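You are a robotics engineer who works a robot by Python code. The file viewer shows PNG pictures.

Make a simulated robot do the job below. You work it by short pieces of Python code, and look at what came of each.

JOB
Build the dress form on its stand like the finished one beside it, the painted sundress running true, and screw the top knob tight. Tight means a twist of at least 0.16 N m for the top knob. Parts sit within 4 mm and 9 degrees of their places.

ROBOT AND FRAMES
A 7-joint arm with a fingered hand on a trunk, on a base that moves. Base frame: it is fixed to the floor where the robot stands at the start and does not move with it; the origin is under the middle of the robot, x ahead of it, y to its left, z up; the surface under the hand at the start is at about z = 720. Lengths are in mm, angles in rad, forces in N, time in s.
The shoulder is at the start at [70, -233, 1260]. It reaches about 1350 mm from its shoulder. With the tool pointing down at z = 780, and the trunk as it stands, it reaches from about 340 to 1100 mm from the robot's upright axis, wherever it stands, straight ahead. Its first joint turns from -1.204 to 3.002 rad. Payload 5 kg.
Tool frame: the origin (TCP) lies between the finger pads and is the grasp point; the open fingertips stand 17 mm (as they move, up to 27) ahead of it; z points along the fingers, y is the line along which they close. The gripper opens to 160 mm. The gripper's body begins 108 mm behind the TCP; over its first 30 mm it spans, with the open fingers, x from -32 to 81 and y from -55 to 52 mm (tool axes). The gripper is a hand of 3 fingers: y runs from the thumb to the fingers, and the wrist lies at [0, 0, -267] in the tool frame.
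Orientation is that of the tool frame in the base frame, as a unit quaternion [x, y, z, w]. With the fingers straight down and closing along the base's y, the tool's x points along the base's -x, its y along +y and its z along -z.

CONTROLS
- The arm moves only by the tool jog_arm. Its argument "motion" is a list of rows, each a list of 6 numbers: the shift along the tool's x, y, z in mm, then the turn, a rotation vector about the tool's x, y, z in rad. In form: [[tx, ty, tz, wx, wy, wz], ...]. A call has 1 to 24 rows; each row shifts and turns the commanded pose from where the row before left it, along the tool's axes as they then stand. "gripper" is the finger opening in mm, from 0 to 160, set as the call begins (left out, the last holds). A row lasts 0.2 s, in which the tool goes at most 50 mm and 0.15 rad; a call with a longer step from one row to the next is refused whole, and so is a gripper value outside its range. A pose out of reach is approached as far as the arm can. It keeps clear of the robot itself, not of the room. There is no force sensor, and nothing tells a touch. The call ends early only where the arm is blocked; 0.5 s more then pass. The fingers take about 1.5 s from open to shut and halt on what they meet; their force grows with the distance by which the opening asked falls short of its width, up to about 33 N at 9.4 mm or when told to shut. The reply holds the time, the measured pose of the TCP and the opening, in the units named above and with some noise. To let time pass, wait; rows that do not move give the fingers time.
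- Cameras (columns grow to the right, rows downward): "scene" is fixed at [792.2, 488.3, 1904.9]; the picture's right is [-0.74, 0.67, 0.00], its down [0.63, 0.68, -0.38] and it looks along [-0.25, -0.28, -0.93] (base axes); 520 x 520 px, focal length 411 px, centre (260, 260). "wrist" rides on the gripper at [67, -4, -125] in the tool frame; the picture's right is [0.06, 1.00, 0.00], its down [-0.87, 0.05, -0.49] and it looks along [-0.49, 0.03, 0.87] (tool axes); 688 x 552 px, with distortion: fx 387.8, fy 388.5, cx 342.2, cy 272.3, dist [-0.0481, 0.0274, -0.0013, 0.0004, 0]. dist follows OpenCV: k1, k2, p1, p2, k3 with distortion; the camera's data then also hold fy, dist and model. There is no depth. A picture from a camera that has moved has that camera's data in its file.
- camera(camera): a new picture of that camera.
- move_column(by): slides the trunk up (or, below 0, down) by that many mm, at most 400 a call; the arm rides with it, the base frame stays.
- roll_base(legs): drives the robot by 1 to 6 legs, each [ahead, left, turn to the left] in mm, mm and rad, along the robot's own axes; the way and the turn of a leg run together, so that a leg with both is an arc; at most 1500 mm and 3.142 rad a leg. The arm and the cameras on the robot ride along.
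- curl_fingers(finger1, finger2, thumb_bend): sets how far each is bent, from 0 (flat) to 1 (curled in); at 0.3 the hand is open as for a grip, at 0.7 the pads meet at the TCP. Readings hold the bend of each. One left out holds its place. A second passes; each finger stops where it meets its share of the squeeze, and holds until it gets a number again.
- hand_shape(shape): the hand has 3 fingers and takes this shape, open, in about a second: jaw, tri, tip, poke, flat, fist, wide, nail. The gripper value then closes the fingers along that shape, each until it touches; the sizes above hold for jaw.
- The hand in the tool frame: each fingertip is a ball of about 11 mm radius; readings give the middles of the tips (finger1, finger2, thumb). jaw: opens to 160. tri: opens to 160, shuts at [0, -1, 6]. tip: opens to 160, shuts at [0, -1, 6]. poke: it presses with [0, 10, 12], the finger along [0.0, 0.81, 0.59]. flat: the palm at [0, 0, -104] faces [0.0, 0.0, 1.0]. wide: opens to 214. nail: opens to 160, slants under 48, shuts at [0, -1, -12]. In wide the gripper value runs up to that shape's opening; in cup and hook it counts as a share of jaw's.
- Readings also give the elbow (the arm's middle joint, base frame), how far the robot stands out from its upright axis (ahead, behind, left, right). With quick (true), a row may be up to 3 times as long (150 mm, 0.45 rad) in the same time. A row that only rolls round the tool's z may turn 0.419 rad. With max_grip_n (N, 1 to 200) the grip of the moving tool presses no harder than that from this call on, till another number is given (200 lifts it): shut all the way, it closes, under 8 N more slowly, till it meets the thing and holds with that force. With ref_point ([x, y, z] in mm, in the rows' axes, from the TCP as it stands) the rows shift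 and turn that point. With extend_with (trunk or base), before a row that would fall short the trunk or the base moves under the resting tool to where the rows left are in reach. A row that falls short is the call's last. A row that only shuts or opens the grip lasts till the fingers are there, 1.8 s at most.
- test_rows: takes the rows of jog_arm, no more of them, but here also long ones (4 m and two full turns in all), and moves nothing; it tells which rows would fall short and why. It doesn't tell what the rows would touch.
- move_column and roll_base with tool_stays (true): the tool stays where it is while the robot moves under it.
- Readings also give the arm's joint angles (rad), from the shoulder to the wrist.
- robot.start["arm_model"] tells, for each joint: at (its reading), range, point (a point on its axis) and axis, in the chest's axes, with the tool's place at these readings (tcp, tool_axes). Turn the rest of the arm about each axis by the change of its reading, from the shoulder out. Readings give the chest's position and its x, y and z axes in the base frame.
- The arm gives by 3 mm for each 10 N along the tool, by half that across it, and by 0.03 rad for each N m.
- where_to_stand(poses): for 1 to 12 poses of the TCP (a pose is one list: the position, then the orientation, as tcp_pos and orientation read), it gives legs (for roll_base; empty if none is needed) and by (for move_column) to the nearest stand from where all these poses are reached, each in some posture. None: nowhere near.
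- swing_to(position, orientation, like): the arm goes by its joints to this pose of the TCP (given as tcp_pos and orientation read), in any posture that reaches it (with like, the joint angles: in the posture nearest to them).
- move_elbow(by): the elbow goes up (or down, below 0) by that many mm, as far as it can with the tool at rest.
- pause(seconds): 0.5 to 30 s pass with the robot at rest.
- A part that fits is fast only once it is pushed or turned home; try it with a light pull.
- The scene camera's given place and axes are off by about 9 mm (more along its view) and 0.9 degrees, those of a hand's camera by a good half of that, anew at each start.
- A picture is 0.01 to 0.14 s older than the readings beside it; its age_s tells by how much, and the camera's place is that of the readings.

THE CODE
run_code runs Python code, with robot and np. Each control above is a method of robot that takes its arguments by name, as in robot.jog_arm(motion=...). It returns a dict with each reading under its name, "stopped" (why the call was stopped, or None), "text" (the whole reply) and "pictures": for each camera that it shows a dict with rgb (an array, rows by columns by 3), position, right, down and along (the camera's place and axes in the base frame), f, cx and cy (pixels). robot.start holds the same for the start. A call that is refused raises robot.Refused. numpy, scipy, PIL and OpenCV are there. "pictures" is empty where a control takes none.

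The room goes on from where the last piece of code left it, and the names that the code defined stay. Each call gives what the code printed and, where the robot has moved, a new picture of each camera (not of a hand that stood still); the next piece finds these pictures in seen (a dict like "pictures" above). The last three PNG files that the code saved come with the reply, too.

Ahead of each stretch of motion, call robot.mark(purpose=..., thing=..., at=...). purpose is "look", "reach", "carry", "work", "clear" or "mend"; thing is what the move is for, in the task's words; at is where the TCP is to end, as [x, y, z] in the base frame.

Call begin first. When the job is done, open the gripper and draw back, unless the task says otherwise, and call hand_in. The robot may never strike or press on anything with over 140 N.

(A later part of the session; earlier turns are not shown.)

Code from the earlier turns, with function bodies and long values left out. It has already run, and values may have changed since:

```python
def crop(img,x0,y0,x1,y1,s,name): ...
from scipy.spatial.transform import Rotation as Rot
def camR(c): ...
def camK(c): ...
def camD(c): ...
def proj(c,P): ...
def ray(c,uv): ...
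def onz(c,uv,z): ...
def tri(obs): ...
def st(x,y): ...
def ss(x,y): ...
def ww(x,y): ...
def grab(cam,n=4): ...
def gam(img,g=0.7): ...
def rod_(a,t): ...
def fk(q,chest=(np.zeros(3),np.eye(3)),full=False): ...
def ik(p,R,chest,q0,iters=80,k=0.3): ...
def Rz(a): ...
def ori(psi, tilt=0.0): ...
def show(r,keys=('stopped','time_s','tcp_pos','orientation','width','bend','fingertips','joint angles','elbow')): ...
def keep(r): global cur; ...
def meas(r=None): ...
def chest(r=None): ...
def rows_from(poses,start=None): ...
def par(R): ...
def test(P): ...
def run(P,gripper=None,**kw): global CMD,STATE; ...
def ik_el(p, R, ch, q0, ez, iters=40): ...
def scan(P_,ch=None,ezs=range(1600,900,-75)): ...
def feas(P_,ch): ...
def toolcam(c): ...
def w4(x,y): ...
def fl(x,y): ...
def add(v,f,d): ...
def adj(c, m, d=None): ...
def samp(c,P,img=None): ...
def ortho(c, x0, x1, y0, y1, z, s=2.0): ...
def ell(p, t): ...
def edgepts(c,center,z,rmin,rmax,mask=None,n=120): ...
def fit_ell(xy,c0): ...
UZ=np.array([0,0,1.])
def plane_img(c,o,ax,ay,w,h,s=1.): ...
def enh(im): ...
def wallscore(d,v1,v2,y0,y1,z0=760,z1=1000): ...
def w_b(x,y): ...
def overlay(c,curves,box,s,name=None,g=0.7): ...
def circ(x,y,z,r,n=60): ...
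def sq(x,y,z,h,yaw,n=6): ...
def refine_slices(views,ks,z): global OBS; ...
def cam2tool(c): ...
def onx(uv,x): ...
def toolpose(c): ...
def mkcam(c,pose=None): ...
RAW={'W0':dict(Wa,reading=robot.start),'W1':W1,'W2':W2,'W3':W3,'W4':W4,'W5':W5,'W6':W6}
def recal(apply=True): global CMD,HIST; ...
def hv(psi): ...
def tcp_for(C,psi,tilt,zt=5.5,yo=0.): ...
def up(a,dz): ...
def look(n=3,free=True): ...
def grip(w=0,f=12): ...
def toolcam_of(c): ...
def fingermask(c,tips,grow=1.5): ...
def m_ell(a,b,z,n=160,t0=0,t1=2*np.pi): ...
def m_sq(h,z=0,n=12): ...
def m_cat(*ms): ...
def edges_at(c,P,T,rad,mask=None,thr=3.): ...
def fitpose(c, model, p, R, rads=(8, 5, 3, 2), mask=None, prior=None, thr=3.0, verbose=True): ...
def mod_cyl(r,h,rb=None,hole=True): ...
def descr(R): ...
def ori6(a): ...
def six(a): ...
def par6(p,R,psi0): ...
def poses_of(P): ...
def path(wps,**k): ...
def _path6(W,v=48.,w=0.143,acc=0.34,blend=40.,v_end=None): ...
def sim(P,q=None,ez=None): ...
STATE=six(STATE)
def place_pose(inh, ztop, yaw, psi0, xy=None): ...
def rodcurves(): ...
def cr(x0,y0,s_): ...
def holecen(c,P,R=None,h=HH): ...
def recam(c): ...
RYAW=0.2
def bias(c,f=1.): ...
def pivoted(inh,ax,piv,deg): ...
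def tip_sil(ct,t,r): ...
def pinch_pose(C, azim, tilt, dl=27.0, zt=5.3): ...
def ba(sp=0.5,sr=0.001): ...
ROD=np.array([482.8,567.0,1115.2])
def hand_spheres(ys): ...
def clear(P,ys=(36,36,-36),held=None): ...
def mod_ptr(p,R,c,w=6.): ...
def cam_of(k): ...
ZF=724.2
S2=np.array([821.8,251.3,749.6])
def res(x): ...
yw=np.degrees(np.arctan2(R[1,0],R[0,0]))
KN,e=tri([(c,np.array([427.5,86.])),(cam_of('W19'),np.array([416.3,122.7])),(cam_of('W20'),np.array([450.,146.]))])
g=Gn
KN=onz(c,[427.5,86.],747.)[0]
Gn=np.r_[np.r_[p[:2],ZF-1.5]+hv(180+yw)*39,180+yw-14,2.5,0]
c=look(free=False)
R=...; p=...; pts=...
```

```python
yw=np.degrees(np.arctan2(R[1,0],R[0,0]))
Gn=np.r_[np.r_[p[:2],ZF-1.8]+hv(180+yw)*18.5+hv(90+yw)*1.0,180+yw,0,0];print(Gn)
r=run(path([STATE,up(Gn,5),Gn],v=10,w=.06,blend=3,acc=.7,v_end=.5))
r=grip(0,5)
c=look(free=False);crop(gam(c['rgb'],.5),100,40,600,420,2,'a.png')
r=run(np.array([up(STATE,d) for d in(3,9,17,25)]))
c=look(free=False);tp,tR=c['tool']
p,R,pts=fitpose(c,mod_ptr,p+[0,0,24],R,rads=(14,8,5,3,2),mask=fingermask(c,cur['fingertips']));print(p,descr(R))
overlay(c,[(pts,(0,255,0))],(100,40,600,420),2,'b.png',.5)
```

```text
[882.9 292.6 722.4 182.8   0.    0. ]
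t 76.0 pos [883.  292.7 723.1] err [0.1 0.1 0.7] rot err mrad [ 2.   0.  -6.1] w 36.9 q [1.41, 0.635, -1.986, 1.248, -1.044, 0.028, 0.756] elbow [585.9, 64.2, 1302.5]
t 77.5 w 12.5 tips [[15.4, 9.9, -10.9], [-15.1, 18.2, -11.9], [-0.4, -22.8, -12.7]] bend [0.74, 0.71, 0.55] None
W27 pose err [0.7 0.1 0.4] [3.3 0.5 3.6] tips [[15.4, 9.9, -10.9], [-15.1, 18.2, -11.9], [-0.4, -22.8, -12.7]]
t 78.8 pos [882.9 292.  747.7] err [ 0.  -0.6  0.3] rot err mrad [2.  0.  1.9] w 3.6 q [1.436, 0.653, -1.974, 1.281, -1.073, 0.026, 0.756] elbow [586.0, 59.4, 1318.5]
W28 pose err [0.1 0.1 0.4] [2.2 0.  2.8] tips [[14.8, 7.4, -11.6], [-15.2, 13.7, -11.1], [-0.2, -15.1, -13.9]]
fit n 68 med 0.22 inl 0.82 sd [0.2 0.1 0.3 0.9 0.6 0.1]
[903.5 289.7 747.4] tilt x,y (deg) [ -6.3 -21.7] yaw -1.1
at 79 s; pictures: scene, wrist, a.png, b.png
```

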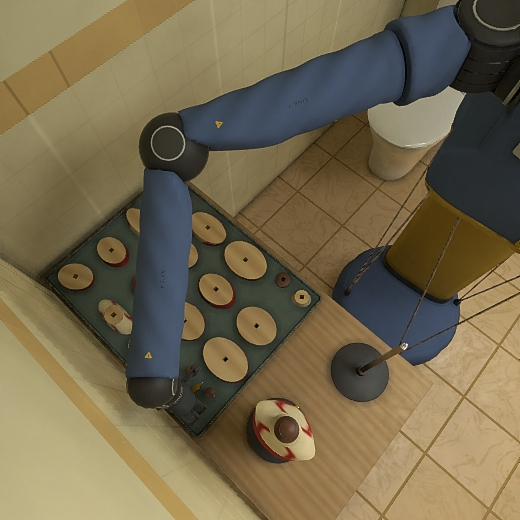

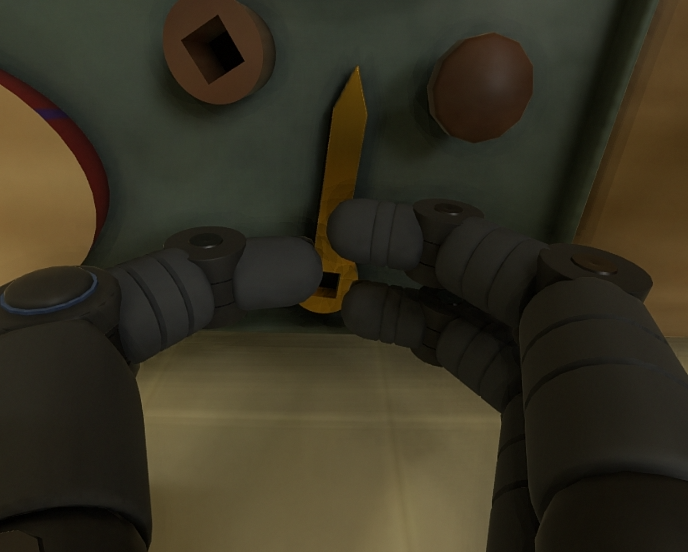

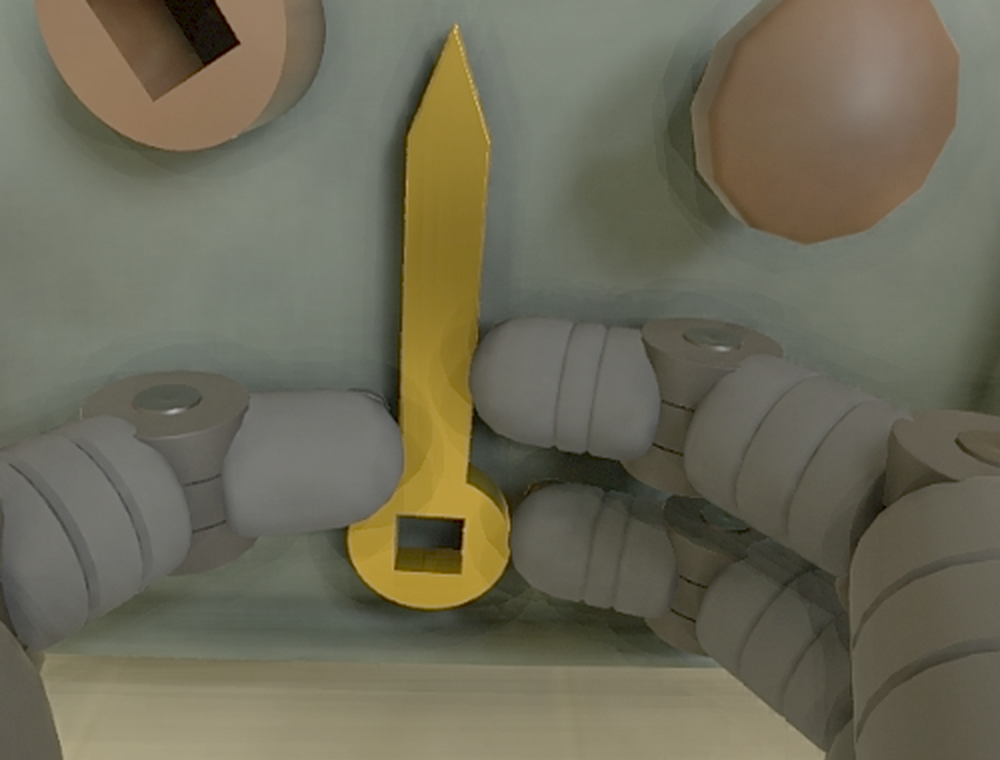

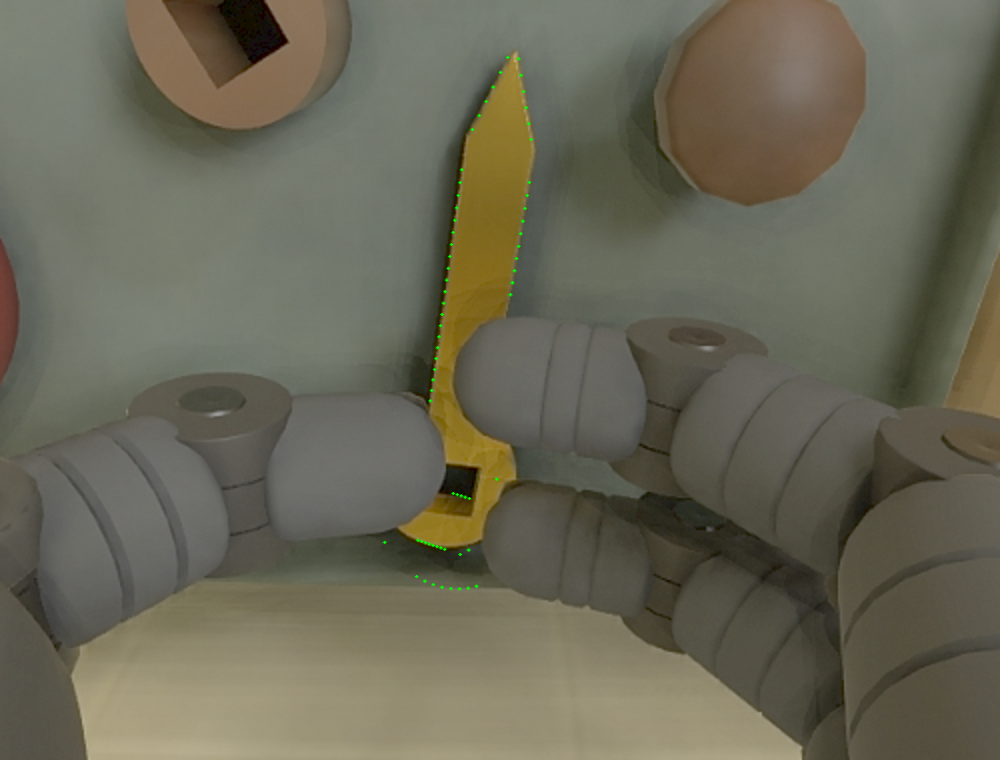

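```python
p,R,pts=fitpose(c,mod_ptr,np.array([901.3,290.5,732.6]),Rz(np.radians(-4)),rads=(14,8,5,3,2),mask=fingermask(c,cur['fingertips'],0),prior=[5,5,3,.02,.02,.1]);print(p,descr(R))
overlay(c,[(pts,(0,255,0))],(200,40,500,350),3,'b.png',.5)
for k in('W20','W21','W24','W27'):
    cc=cam_of(k);tp,tR=cc['tool'];rd=RAW[k]['reading']
    p0,y0={'W20':([896.4,298.6],7),'W21':([896.4,298.6],7),'W24':([901.3,294.5],6),'W27':([901.4,288],2)}[k]
    p3,R3,_=fitpose(cc,mod_ptr,np.r_[p0,732.5],Rz(np.radians(y0)),rads=(14,8,5,3,2),mask=fingermask(cc,rd['fingertips']),prior=[5,5,3,.1,.1,.1])
    print(k,p3,descr(R3),'tips in the pointer frame',[(R3.T@(tp+tR@np.array(t)-p3)).round(1).tolist() for t in rd['fingertips']])
crop(gam(RAW['W27']['rgb'],.45),230,180,430,350,6,'a.png')
```

```text
fit n 90 med 0.15 inl 0.94 sd [0.2 0.  0.2 0.8 0.4 0.1]
[904.7 290.2 733.7] tilt x,y (deg) [-0.1 -0.1] yaw -2.2
fit n 137 med 0.16 inl 0.96 sd [0.2 0.  0.2 0.4 0.3 0.1]
W20 [896.5 298.6 731.8] tilt x,y (deg) [-0.6 -0.2] yaw 7.0 tips in the pointer frame [[-40.7, 27.7, 5.1], [-12.1, 21.2, 6.1], [-37.6, -22.3, 6.8]]
fit n 119 med 0.19 inl 0.92 sd [0.2 0.  0.2 0.4 0.3 0.1]
W21 [897.1 297.5 732.8] tilt x,y (deg) [-0.3  0.1] yaw 5.3 tips in the pointer frame [[-46.0, 15.9, 2.1], [-14.7, 19.4, 3.3], [-37.2, -15.6, 4.4]]
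fit n 115 med 0.18 inl 0.91 sd [0.2 0.  0.2 0.4 0.3 0.1]
W24 [901.2 291.9 732.7] tilt x,y (deg) [-0.4  0.1] yaw 6.1 tips in the pointer frame [[-50.6, 15.6, 2.9], [-19.7, 15.7, 3.6], [-42.9, -16.7, 4.0]]
fit n 120 med 0.20 inl 0.94 sd [0.1 0.  0.2 0.5 0.3 0. ]
W27 [903.1 287.5 732.6] tilt x,y (deg) [-0.4 -0.7] yaw 2.5 tips in the pointer frame [[-34.8, 15.8, 1.2], [-4.4, 24.3, 1.9], [-18.7, -16.8, 3.2]]
at 79 s; pictures: b.png, a.png
```

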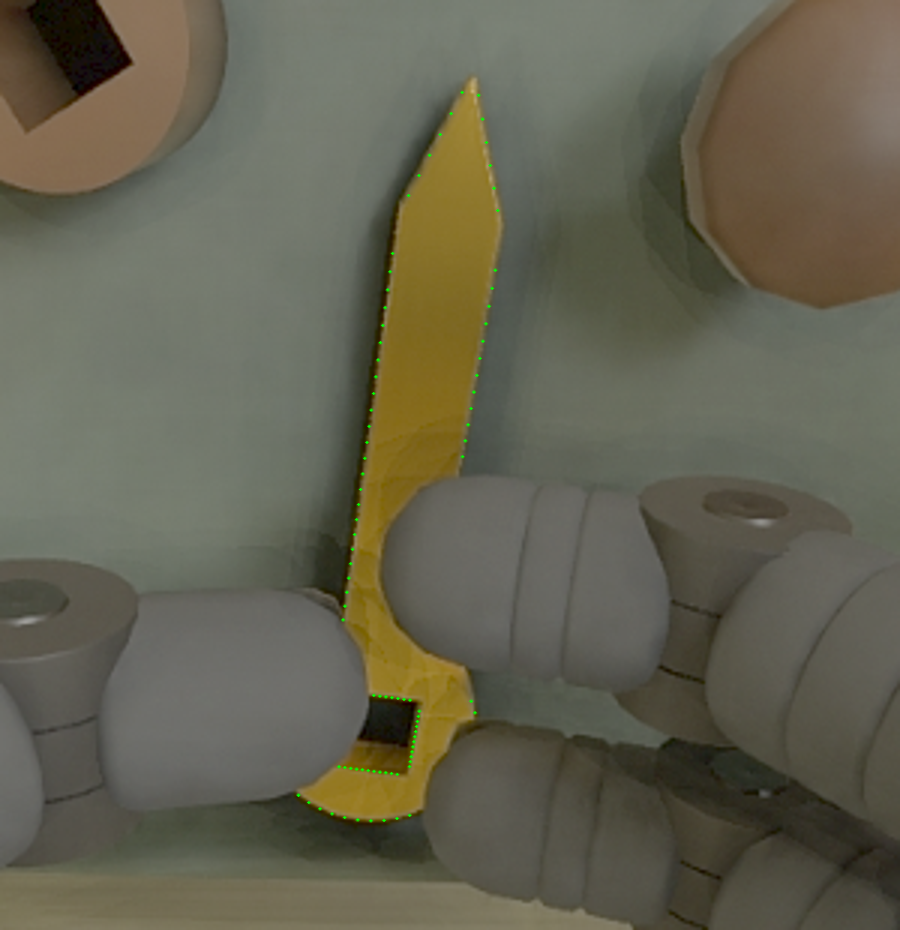

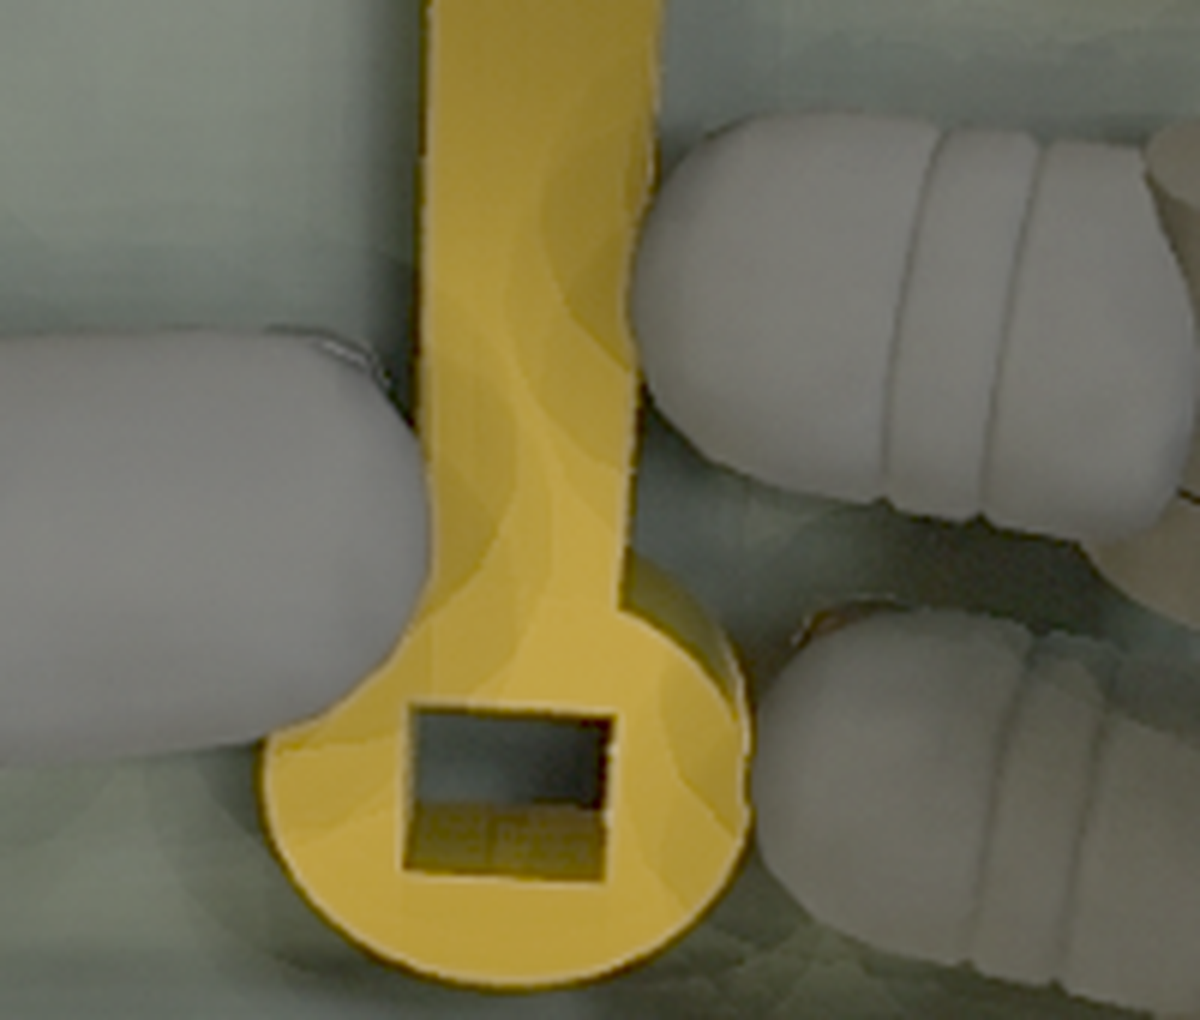

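```python
yw=np.degrees(np.arctan2(R[1,0],R[0,0]))
Gn=np.r_[np.r_[p[:2],ZF-6.0]+hv(180+yw)*21.5+hv(90+yw)*4.0,180+yw,0,0];print(Gn)
r=run(np.array([up(Gn,29),up(Gn,28),up(Gn,26),up(Gn,20),up(Gn,13),up(Gn,7),up(Gn,3),Gn]),gripper=31,max_grip_n=10)
c=look(free=False);tp,tR=c['tool']
p3,R3,_=fitpose(c,mod_ptr,p,R,rads=(8,5,3,2),mask=fingermask(c,cur['fingertips']),prior=[5,5,3,.1,.1,.1])
print(p3,descr(R3),'tips in the pointer frame',[(R3.T@(tp+tR@np.array(t)-p3)).round(1).tolist() for t in cur['fingertips']])
r=grip(0,10)
c=look(free=False);tp,tR=c['tool']
p3,R3,pts=fitpose(c,mod_ptr,p3,R3,rads=(14,8,5,3,2),mask=fingermask(c,cur['fingertips']),prior=[5,5,3,.1,.1,.1])
print(p3,descr(R3),'tips in the pointer frame',[(R3.T@(tp+tR@np.array(t)-p3)).round(1).tolist() for t in cur['fingertips']])
overlay(c,[(pts,(0,255,0))],(200,40,500,370),3,'b.png',.5)
```

```text
[883.4 295.  718.2 177.8   0.    0. ]
t 80.7 pos [883.1 294.1 722.2] err [-0.3 -0.9  4. ] rot err mrad [-0.1 -6.  -2.3] w 31.2 q [1.391, 0.637, -1.953, 1.241, -1.058, 0.005, 0.826] elbow [584.4, 66.6, 1292.0]
W29 pose err [-0.3 -0.3  4.2] [-0.5 -6.5 -1.9] tips [[14.3, 25.3, -12.0], [-15.2, 26.4, -12.3], [0.6, -27.8, -12.7]]
fit n 148 med 0.16 inl 0.93 sd [0.1 0.  0.2 0.4 0.3 0. ]
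[905.  289.7 732.4] tilt x,y (deg) [-0.6  0.3] yaw -2.1 tips in the pointer frame [[-36.4, 29.6, 2.5], [-6.9, 30.5, 2.7], [-22.9, -23.6, 2.9]]
t 81.4 w 22.2 tips [[15.3, 19.8, -12.2], [-14.6, 20.4, -12.5], [-0.2, -23.1, -12.5]] bend [0.71, 0.71, 0.56] None
W30 pose err [-0.1 -0.6  5. ] [-1.6 -5.8 -2.4] tips [[15.3, 19.8, -12.2], [-14.6, 20.4, -12.5], [-0.2, -23.1, -12.5]]
fit n 136 med 0.15 inl 0.93 sd [0.1 0.  0.2 0.5 0.3 0. ]
[904.6 289.7 733.5] tilt x,y (deg) [-0.7 -0.1] yaw -2.5 tips in the pointer frame [[-36.9, 23.5, 2.2], [-7.0, 24.2, 2.4], [-21.3, -19.3, 2.6]]
at 81 s; pictures: scene, wrist, b.png
```

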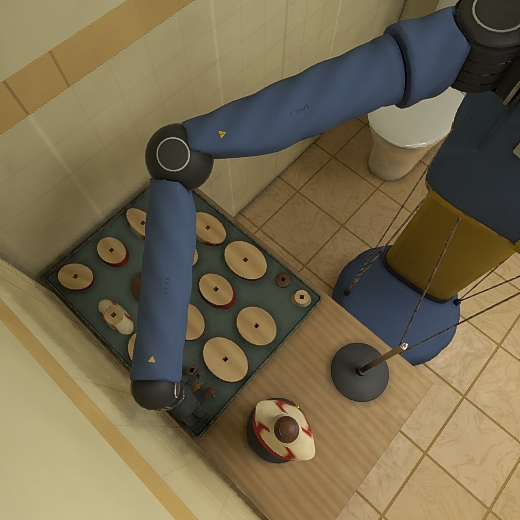

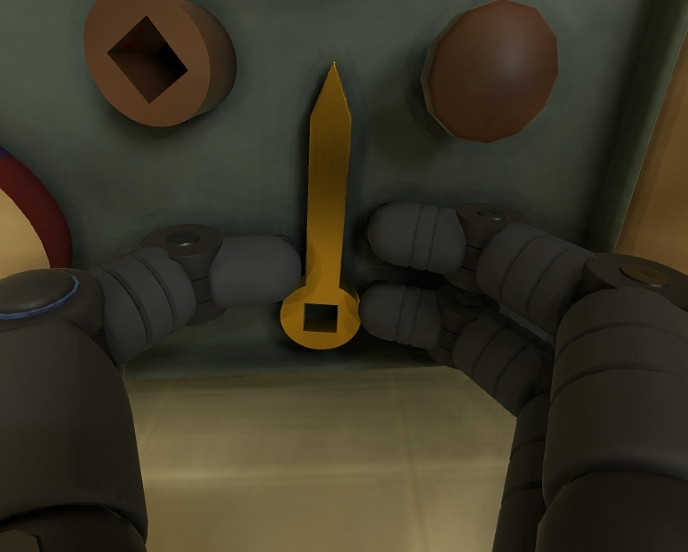

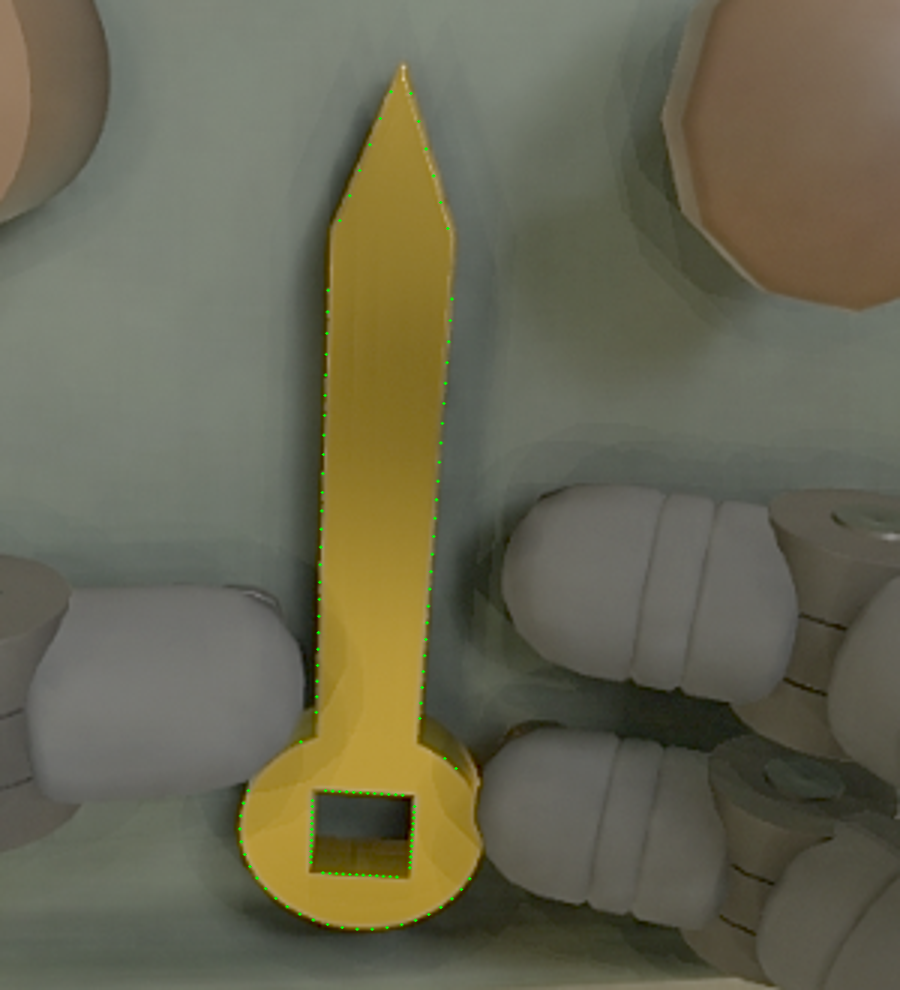

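```python
r=run(np.array([up(Gn,4.4)]),max_grip_n=14)
r=grip(0,14)
r=keep(robot.pause(seconds=0.8));print(r['fingertips'],r['tcp_pos'])
c=look(free=False);tp,tR=c['tool']
p3,R3,pts=fitpose(c,mod_ptr,p3,R3,rads=(14,8,5,3,2),mask=fingermask(c,cur['fingertips']),prior=[5,5,3,.1,.1,.1])
print(p3,descr(R3),'tips in the pointer frame',[(R3.T@(tp+tR@np.array(t)-p3)).round(1).tolist() for t in cur['fingertips']])
overlay(c,[(pts,(0,255,0))],(200,40,500,370),3,'b.png',.5)
```

```text
t 82.3 pos [883.9 296.1 724.3] err [0.5 1.1 1.7] rot err mrad [-2.1 -6.  -2.3] w 13.6 q [1.395, 0.637, -1.951, 1.244, -1.063, 0.003, 0.827] elbow [584.2, 63.7, 1296.5]
t 82.9 w 10.2 tips [[15.1, 9.2, -13.3], [-15.1, 17.3, -12.7], [0.1, -19.0, -13.9]] bend [0.75, 0.72, 0.57] None
[[15.1, 9.2, -13.3], [-15.1, 17.3, -12.7], [0.1, -19.0, -13.9]] [883.3, 294.4, 725.0]
W31 pose err [-0.4 -0.7  2.7] [-1.7 -6.2 -0.9] tips [[15.1, 9.2, -13.3], [-15.1, 17.3, -12.7], [0.1, -19.0, -13.9]]
fit n 113 med 0.19 inl 0.95 sd [0.1 0.  0.2 0.5 0.3 0. ]
[904.7 288.6 733.5] tilt x,y (deg) [-0.3 -0.3] yaw -2.2 tips in the pointer frame [[-37.1, 14.1, 5.1], [-6.9, 22.1, 4.5], [-22.1, -14.1, 5.9]]
at 84 s; pictures: scene, wrist, b.png
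```

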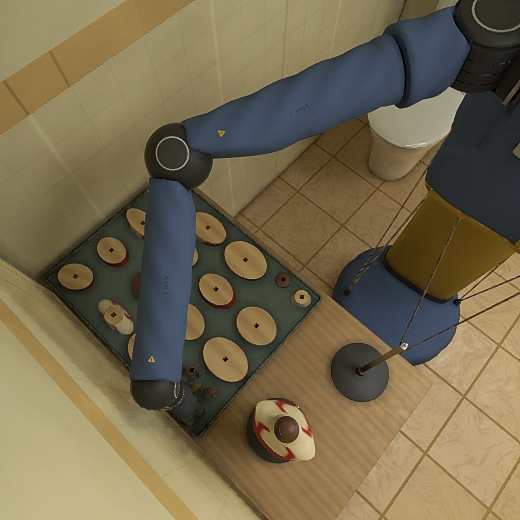

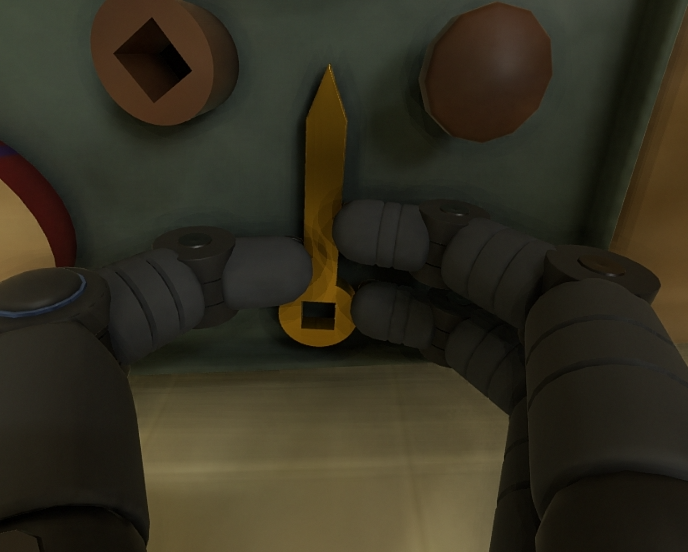

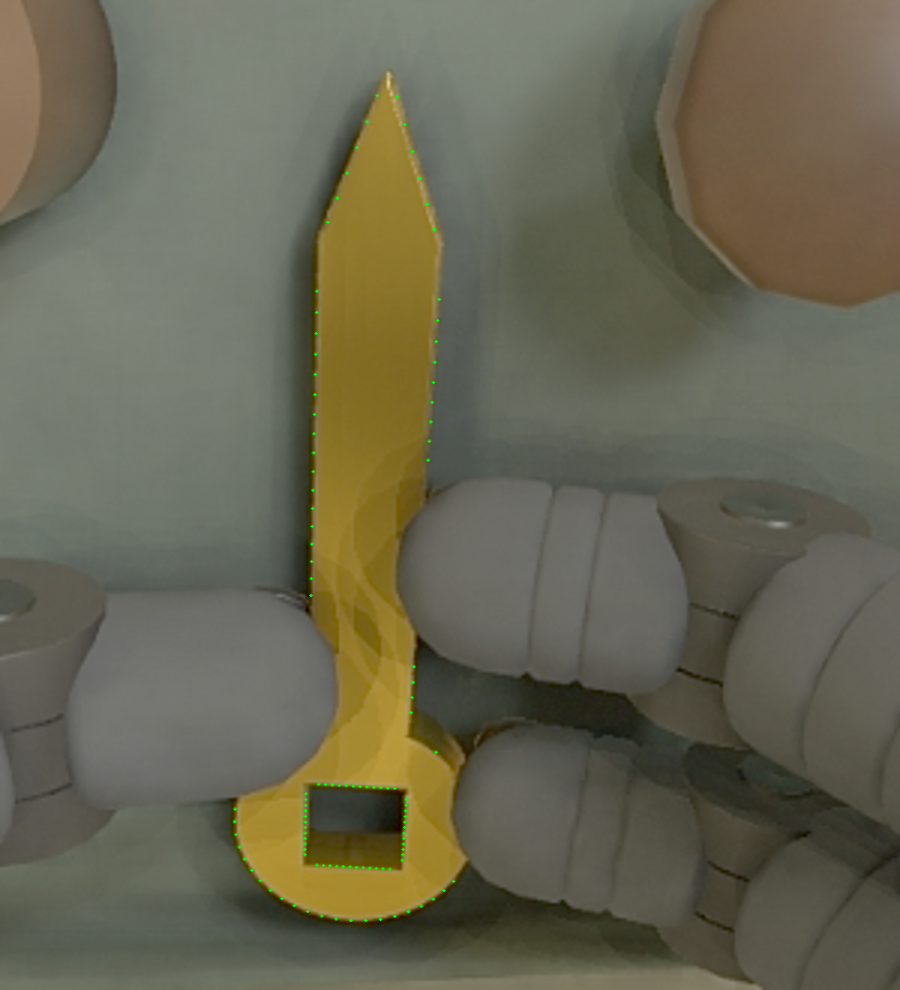

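```python
r=run(np.array([up(STATE,d) for d in(1,2,3,4.5,7,11,16,22)]))
c=look(free=False);tp,tR=c['tool']
p3,R3,pts=fitpose(c,mod_ptr,p3+[0,0,19],R3,rads=(14,8,5,3,2),mask=fingermask(c,cur['fingertips']),prior=[5,5,9,.2,.2,.1])
print(p3,descr(R3),'tips in the pointer frame',[(R3.T@(tp+tR@np.array(t)-p3)).round(1).tolist() for t in cur['fingertips']])
overlay(c,[(pts,(0,255,0))],(200,40,500,370),3,'b.png',.5)
```

```text
t 85.6 pos [883.7 295.1 745.5] err [0.3 0.1 0.9] rot err mrad [-0.1 -6.  -2.3] w 6.5 q [1.417, 0.653, -1.939, 1.274, -1.089, 0.002, 0.838] elbow [584.4, 57.5, 1308.9]
W32 pose err [ 0.1 -0.6  1. ] [-0.5 -6.4 -2.3] tips [[14.8, 8.2, -11.4], [-14.6, 15.9, -12.8], [0.3, -18.4, -13.3]]
fit n 110 med 0.18 inl 0.95 sd [0.1 0.  0.2 0.6 0.3 0. ]
[905.2 287.8 752.2] tilt x,y (deg) [-1.4 -3. ] yaw -3.1 tips in the pointer frame [[-36.9, 13.7, 4.8], [-7.6, 21.8, 5.3], [-22.0, -12.6, 7.9]]
at 86 s; pictures: scene, wrist, b.png
```

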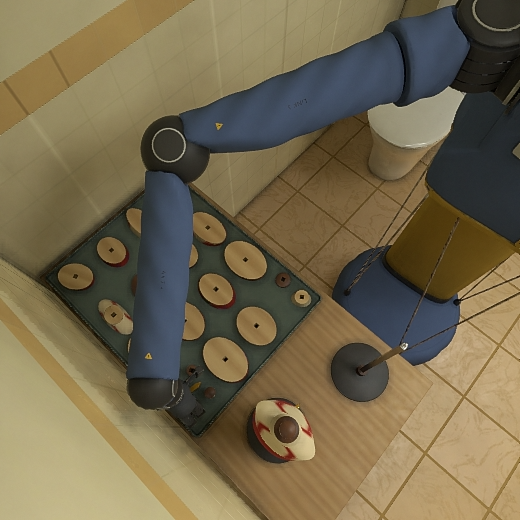

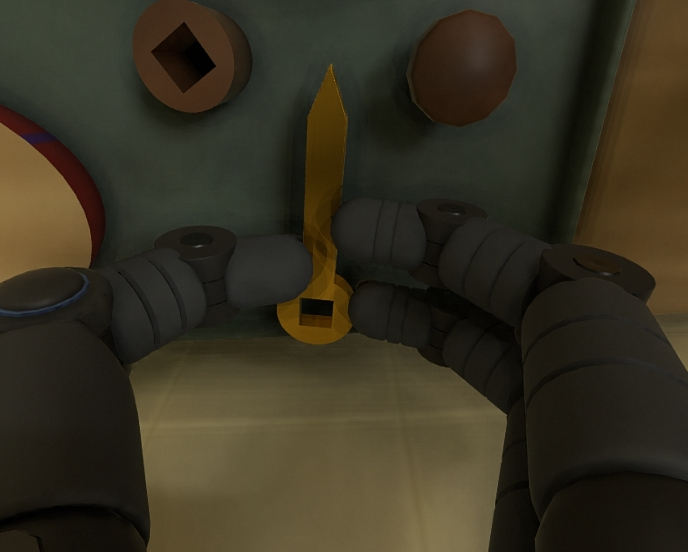

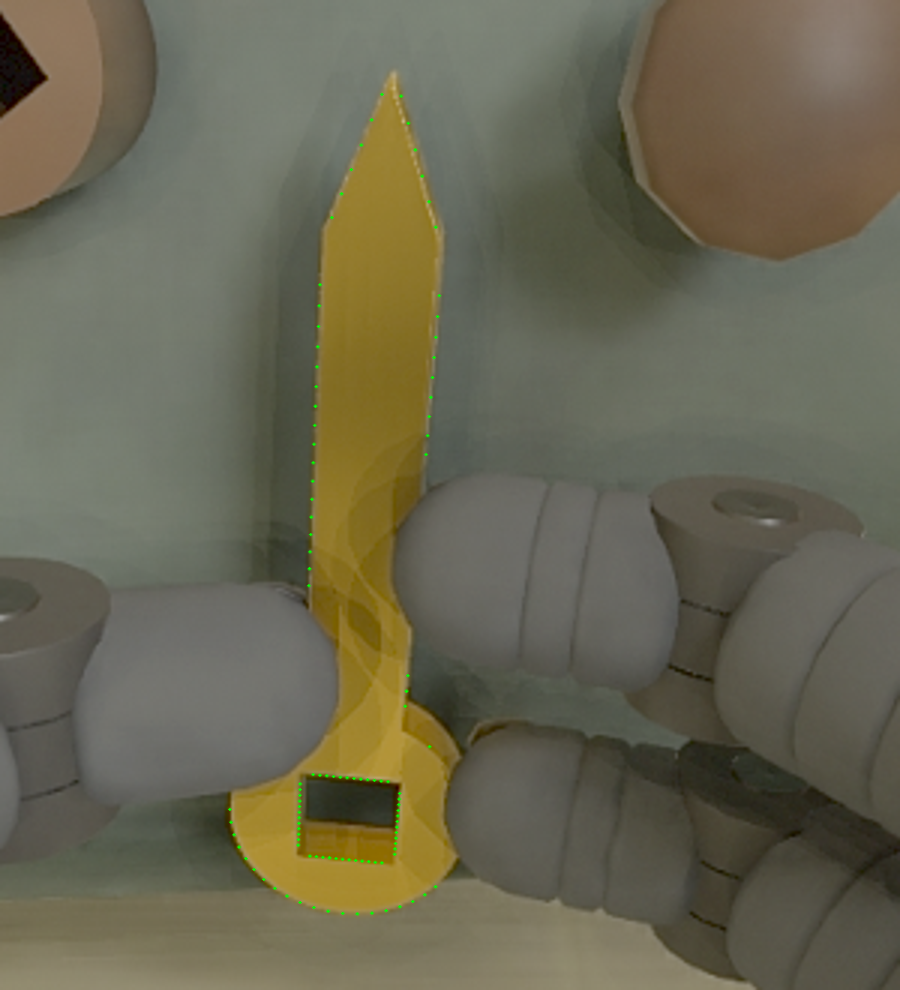

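```python
INH=(tR.T@(p3-tp),tR.T@R3)
robot.mark(purpose='carry',thing='gold pointer',at=[461,571,1020])
H=place_pose(INH,ROD[2]+8+8,RYAW,180);print(H)
mid=np.r_[560,430,H[2]+25,H[3:]]
P=path([STATE,up(STATE,70),np.r_[720,300,1000,STATE[3:]],mid,up(H,14),H],v=42,acc=.2,blend=[50,120,70,12]);print(len(P),clear(P,(15,16,-18)));t=test(P);print(t['text'])
if 'every row' in t['text']:
    r=run(P)
    c=look();tp,tR=c['tool']
    p,R,pts=fitpose(c,mod_ptr,tp+tR@INH[0],tR@INH[1],rads=(14,8,5,3,2),mask=fingermask(c,cur['fingertips']),prior=[5,5,9,.2,.2,.1])
    print(p,descr(R),'tips in the pointer frame',[(R.T@(tp+tR@np.array(t)-p)).round(1).tolist() for t in cur['fingertips']]);INH=(tR.T@(p-tp),tR.T@R)
    overlay(c,[(pts,(0,255,0))]+rodcurves(),(200,40,500,370),3,'b.png',.7)
```

```text
[ 460.6  572.  1124.8  181.    -1.     3.1]
22 {'rod': (4.6, 21), 'stack': (341.5, 21), 'model': (55.0, 9), 'back': (23.9, 0), 'right': (520.0, 0), 'floor': (12.2, 0)}
every row is in reach
fingertips at the last pose, as now bent (base frame): [[445.0, 580.0, 1136.0], [475.0, 589.0, 1136.0], [460.0, 553.0, 1139.0]]
t 90.5 pos [ 460.2  570.7 1125.6] err [-0.4 -1.3  0.8] rot err mrad [-0.4  3.8  2. ] w 6.4 q [2.082, 0.354, -1.88, 2.361, -1.189, 0.295, 2.105] elbow [574.6, 211.2, 1646.5]
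W33 pose err [-0.3 -0.9  1. ] [-1.4  3.9  1.7] tips [[14.8, 8.2, -11.4], [-14.6, 15.9, -12.8], [0.3, -18.4, -13.3]]
fit n 107 med 0.24 inl 0.87 sd [0.2 0.  0.3 0.6 0.4 0.1]
[ 482.4  566.4 1132.6] tilt x,y (deg) [-0.5 -1.7] yaw 0.3 tips in the pointer frame [[-36.7, 13.6, 4.3], [-7.4, 21.8, 4.2], [-21.7, -12.6, 8.0]]
at 90 s; pictures: scene, wrist, b.png
```

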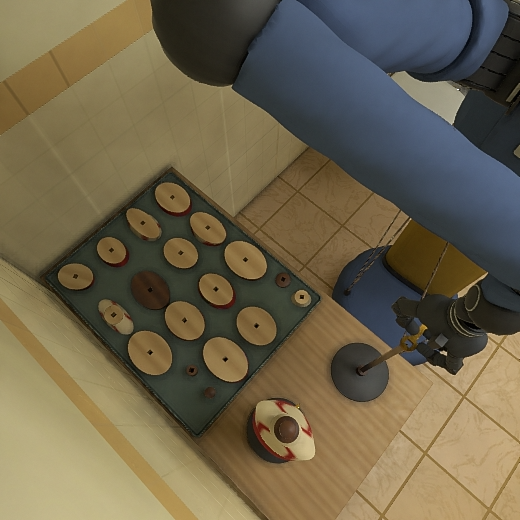

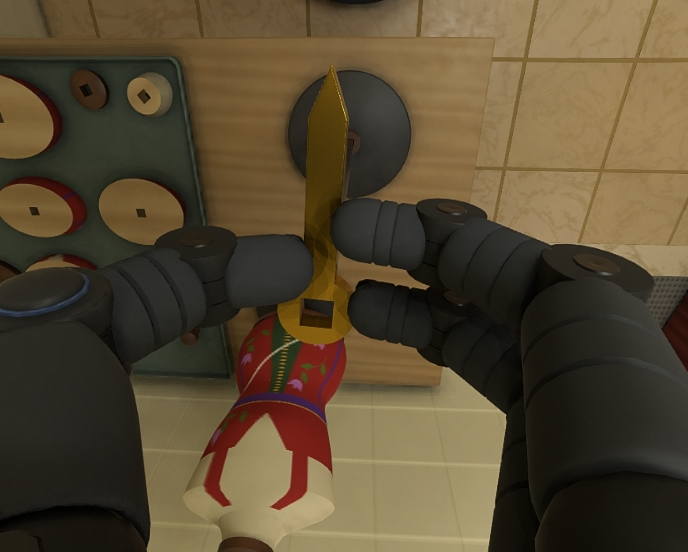

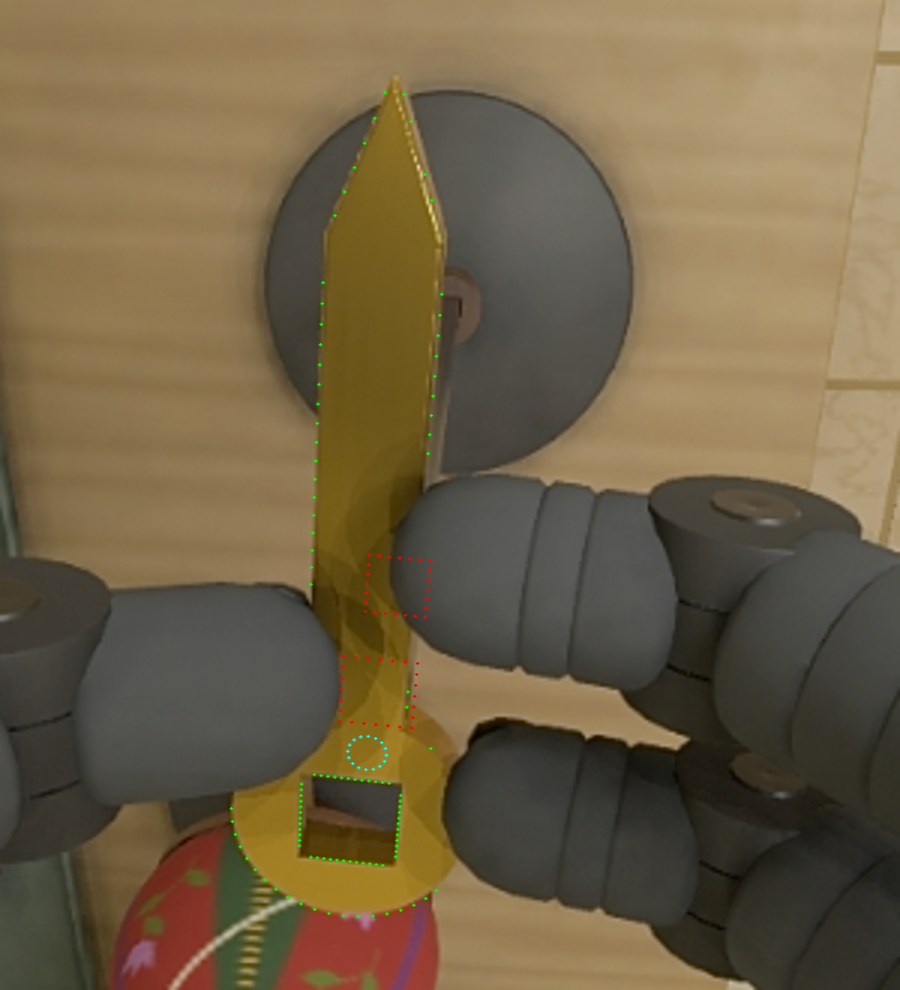

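```python
B=bias(c,.7);B[2]=0
A1=place_pose(INH,ROD[2]+8,RYAW,180)+B;A1[4:]=(A1[4:]+STATE[4:])/2;A1[:3]=np.r_[ROD[:2],ROD[2]+8]-ori6(A1)@INH[0]+B[:3];print(A1)
r=run(np.array([up(A1,d) for d in(4,-1,-7,-12,-16,-20,-24,-30,-36)]))
c=look(free=False);tp,tR=c['tool']
p,R,pts=fitpose(c,mod_ptr,tp+tR@INH[0],tR@INH[1],rads=(14,8,5,3,2),mask=fingermask(c,cur['fingertips']),prior=[5,5,9,.2,.2,.1])
print(p,descr(R),'tips in the pointer frame',[(R.T@(tp+tR@np.array(t)-p)).round(1).tolist() for t in cur['fingertips']])
overlay(c,[(pts,(0,255,0))]+rodcurves()[:1],(200,40,500,420),3,'b.png',.7)
```

```text
[ 460.9  572.3 1116.4  181.1   -1.3    4. ]
t 92.7 pos [ 460.   571.6 1081. ] err [-0.9 -0.7  0.6] rot err mrad [ 3.2 -2.3  1.1] w 6.0 q [2.018, 0.325, -1.93, 2.353, -1.18, 0.208, 2.108] elbow [594.2, 229.1, 1614.9]
W34 pose err [-0.5 -1.  -0. ] [ 3.1 -1.9  0.7] tips [[15.3, 9.7, -11.2], [-14.6, 15.9, -12.8], [0.3, -18.4, -13.3]]
fit n 95 med 0.29 inl 0.75 sd [0.1 0.  0.2 0.6 0.4 0.1]
[ 482.9  566.4 1086.9] tilt x,y (deg) [-2.9  1.4] yaw -0.3 tips in the pointer frame [[-37.5, 14.7, 6.6], [-7.7, 21.7, 5.8], [-21.6, -12.9, 8.8]]
at 93 s; pictures: scene, wrist, b.png
```

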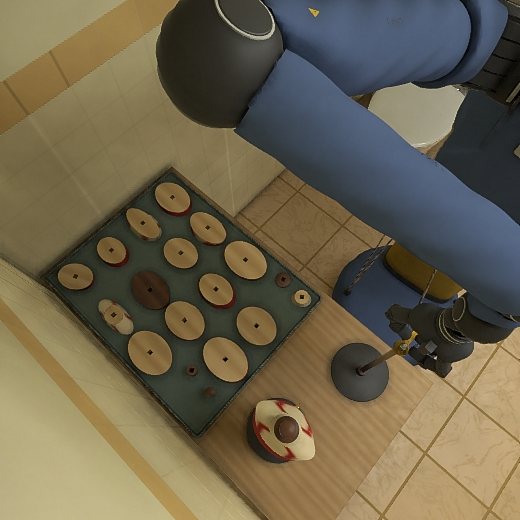

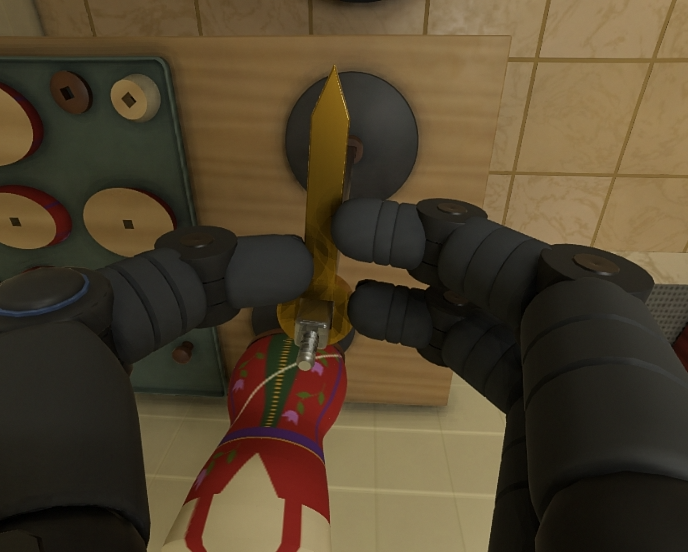

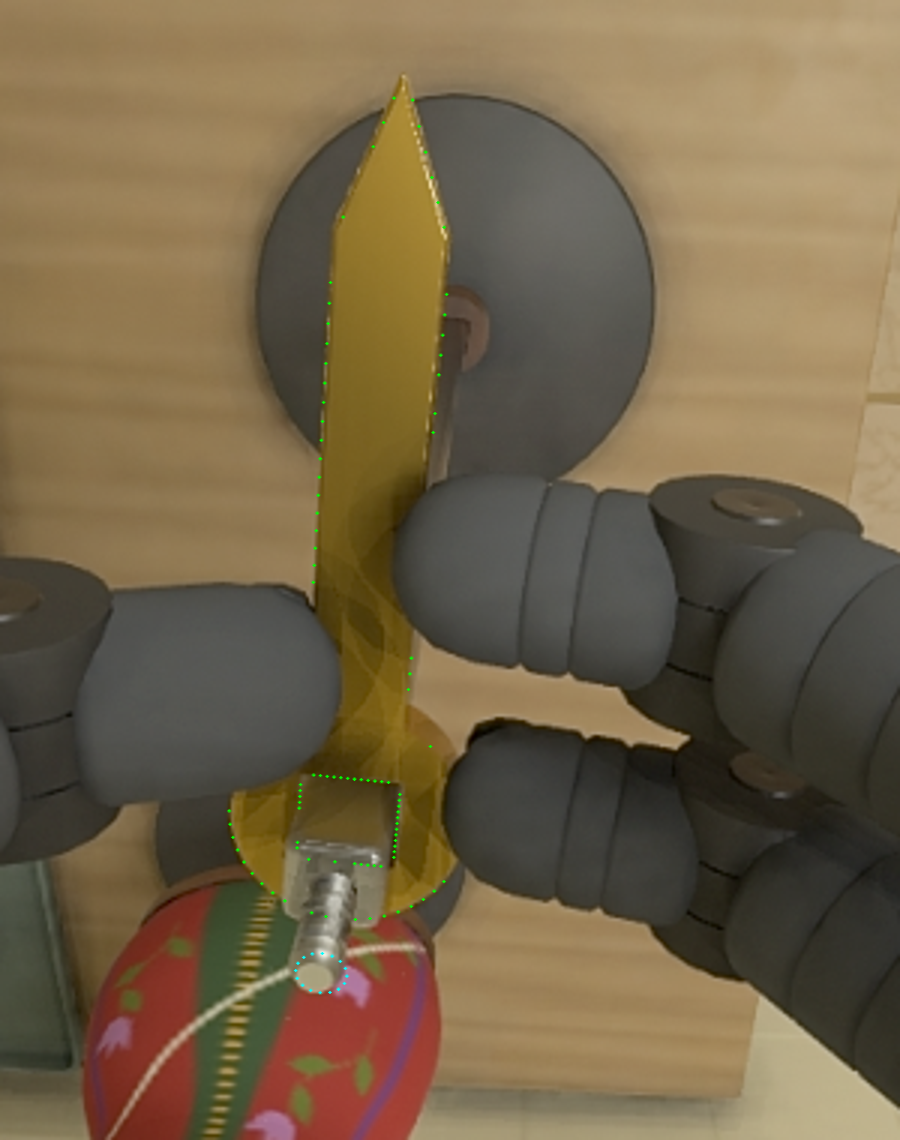

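```python
D=STATE.copy();D[2]=1021;D[1]+=0.4
r=run(path([STATE,D],v=18))
robot.mark(purpose='clear',thing='gold pointer',at=D[:3].round().tolist())
r=grip(44,14)
c=look(free=False)
overlay(c,[(mod_ptr(0,0,0)[0]+[ROD[0],ROD[1],773.5],(0,255,0))],(200,0,500,330),3,'b.png',.7)
```

```text
t 94.2 pos [ 460.1  572.  1022.6] err [-0.8 -0.7  1.6] rot err mrad [ 3.2 -2.4 -0.9] w 6.0 q [1.93, 0.298, -1.991, 2.332, -1.164, 0.093, 2.1] elbow [614.7, 243.3, 1567.8]
t 95.4 w 46.5 tips [[15.0, 31.7, -12.2], [-14.8, 32.0, -12.0], [0.1, -34.3, -13.3]] bend [0.63, 0.64, 0.47] None
W35 pose err [-0.4  0.   0.5] [ 4.4 -2.5  1.5] tips [[15.0, 31.7, -12.2], [-14.8, 32.0, -12.0], [0.1, -34.3, -13.3]]
at 96 s; pictures: scene, wrist, b.png
```

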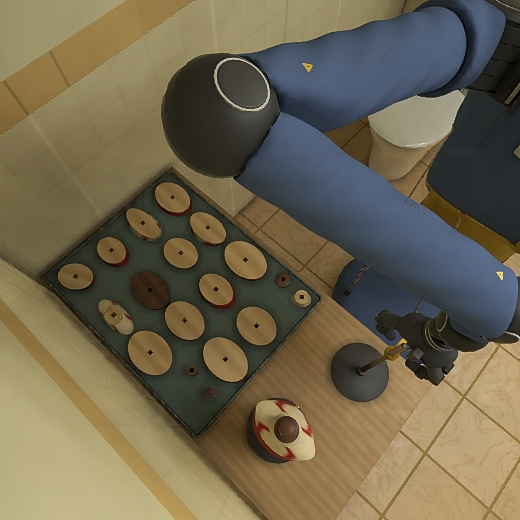

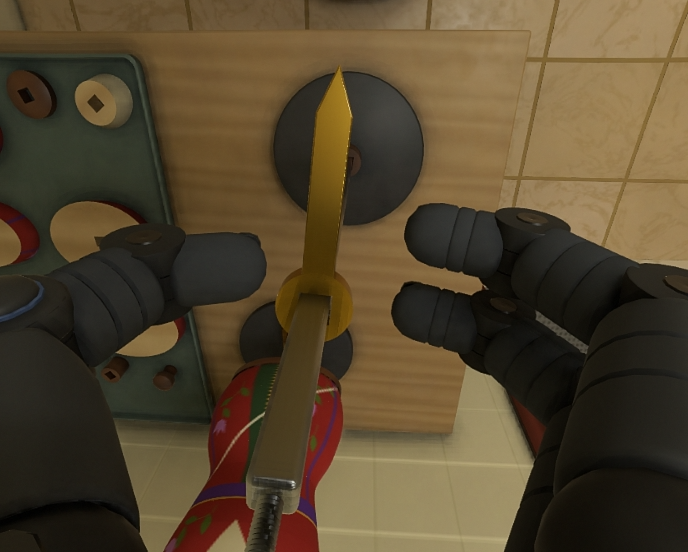

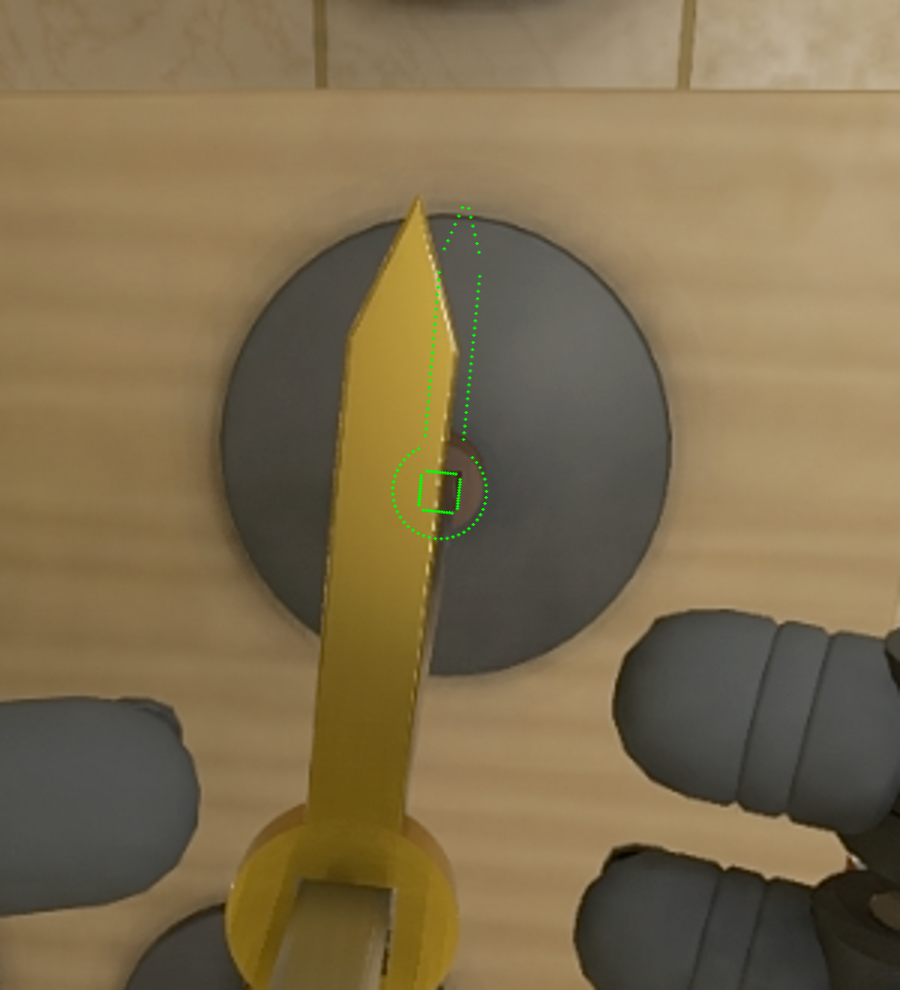

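```python
def pinch_pose(C,azim,tilt,sep,zt=5.3):
    dl=np.degrees(np.arcsin(15/sep))
    R=Rot.from_rotvec(np.cross(UZ,hv(azim))*np.radians(tilt)).as_matrix()@ori(azim-dl,0)
    return par6(np.array(C,float)-R@[7.5,0,zt],R,azim-dl)
r=keep(robot.hand_shape(shape='jaw'))
G=pinch_pose(np.r_[S2[:2],ZF+17],208,27,46.5);print(G)
P=path([STATE,up(STATE,135)+[0,-15,0,0,0,0],np.r_[640,330,1080,185,8,0],np.r_[790,250,860,G[3:]],up(G,42)],blend=[35,120,60]);print(len(P),clear(P,(91,91,-91)));t=test(P);print(t['text'])
if 'every row' in t['text']:
    robot.mark(purpose='reach',thing='upper spacer',at=G[:3].round().tolist())
    r=run(P[:7]);r=run(P[7:],gripper=46)
    c=look()
    p,R,pts=fitpose(c,mod_cyl(14,26.2),S2.copy(),Rz(np.radians(35.5)),rads=(8,5,3,2),mask=fingermask(c,cur['fingertips']),thr=2,prior=[5,5,.5,.01,.01,.1]);print(p,descr(R))
    overlay(c,[(pts,(0,255,0))],(200,40,500,330),3,'a.png',.6)
```

```text
[826.4 251.  749.1 191.1  25.7  -8.4]
18 {'rod': (1.9, 4), 'stack': (259.9, 0), 'model': (47.5, 9), 'back': (109.6, 17), 'right': (451.1, 17), 'floor': (37.3, 17)}
every row is in reach
fingertips at the last pose, as now bent (base frame): [[797.0, 339.0, 793.0], [824.0, 341.0, 806.0], [845.0, 163.0, 774.0]]
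t 99.3 pos [ 558.6  430.8 1113.8] err [-2.  -0.2  0.1] rot err mrad [-1.3 -1.8 -0.3] w 159.6 q [2.117, 0.672, -2.026, 2.365, -1.25, 0.157, 1.721] elbow [527.0, 40.6, 1616.1]
t 102.6 pos [826.6 250.3 792.2] err [ 0.2 -0.7  1.1] rot err mrad [0.3 2.3 0.7] w 46.8 q [1.497, 1.023, -2.1, 1.773, -0.539, -0.307, 0.6] elbow [466.5, -109.0, 1351.8]
W36 pose err [-0.3 -1.   1.4] [ 0.5  3.3 -0.1] tips [[14.6, 33.0, 6.4], [-15.1, 34.3, 5.8], [0.3, -35.0, 4.8]]
fit n 166 med 0.14 inl 0.99 sd [0.1 0.  0.1 0.1 0.1 0.7]
[821.4 250.8 750. ] tilt x,y (deg) [-0.2  0.1] yaw 34.7
at 103 s; pictures: scene, wrist, a.png
```

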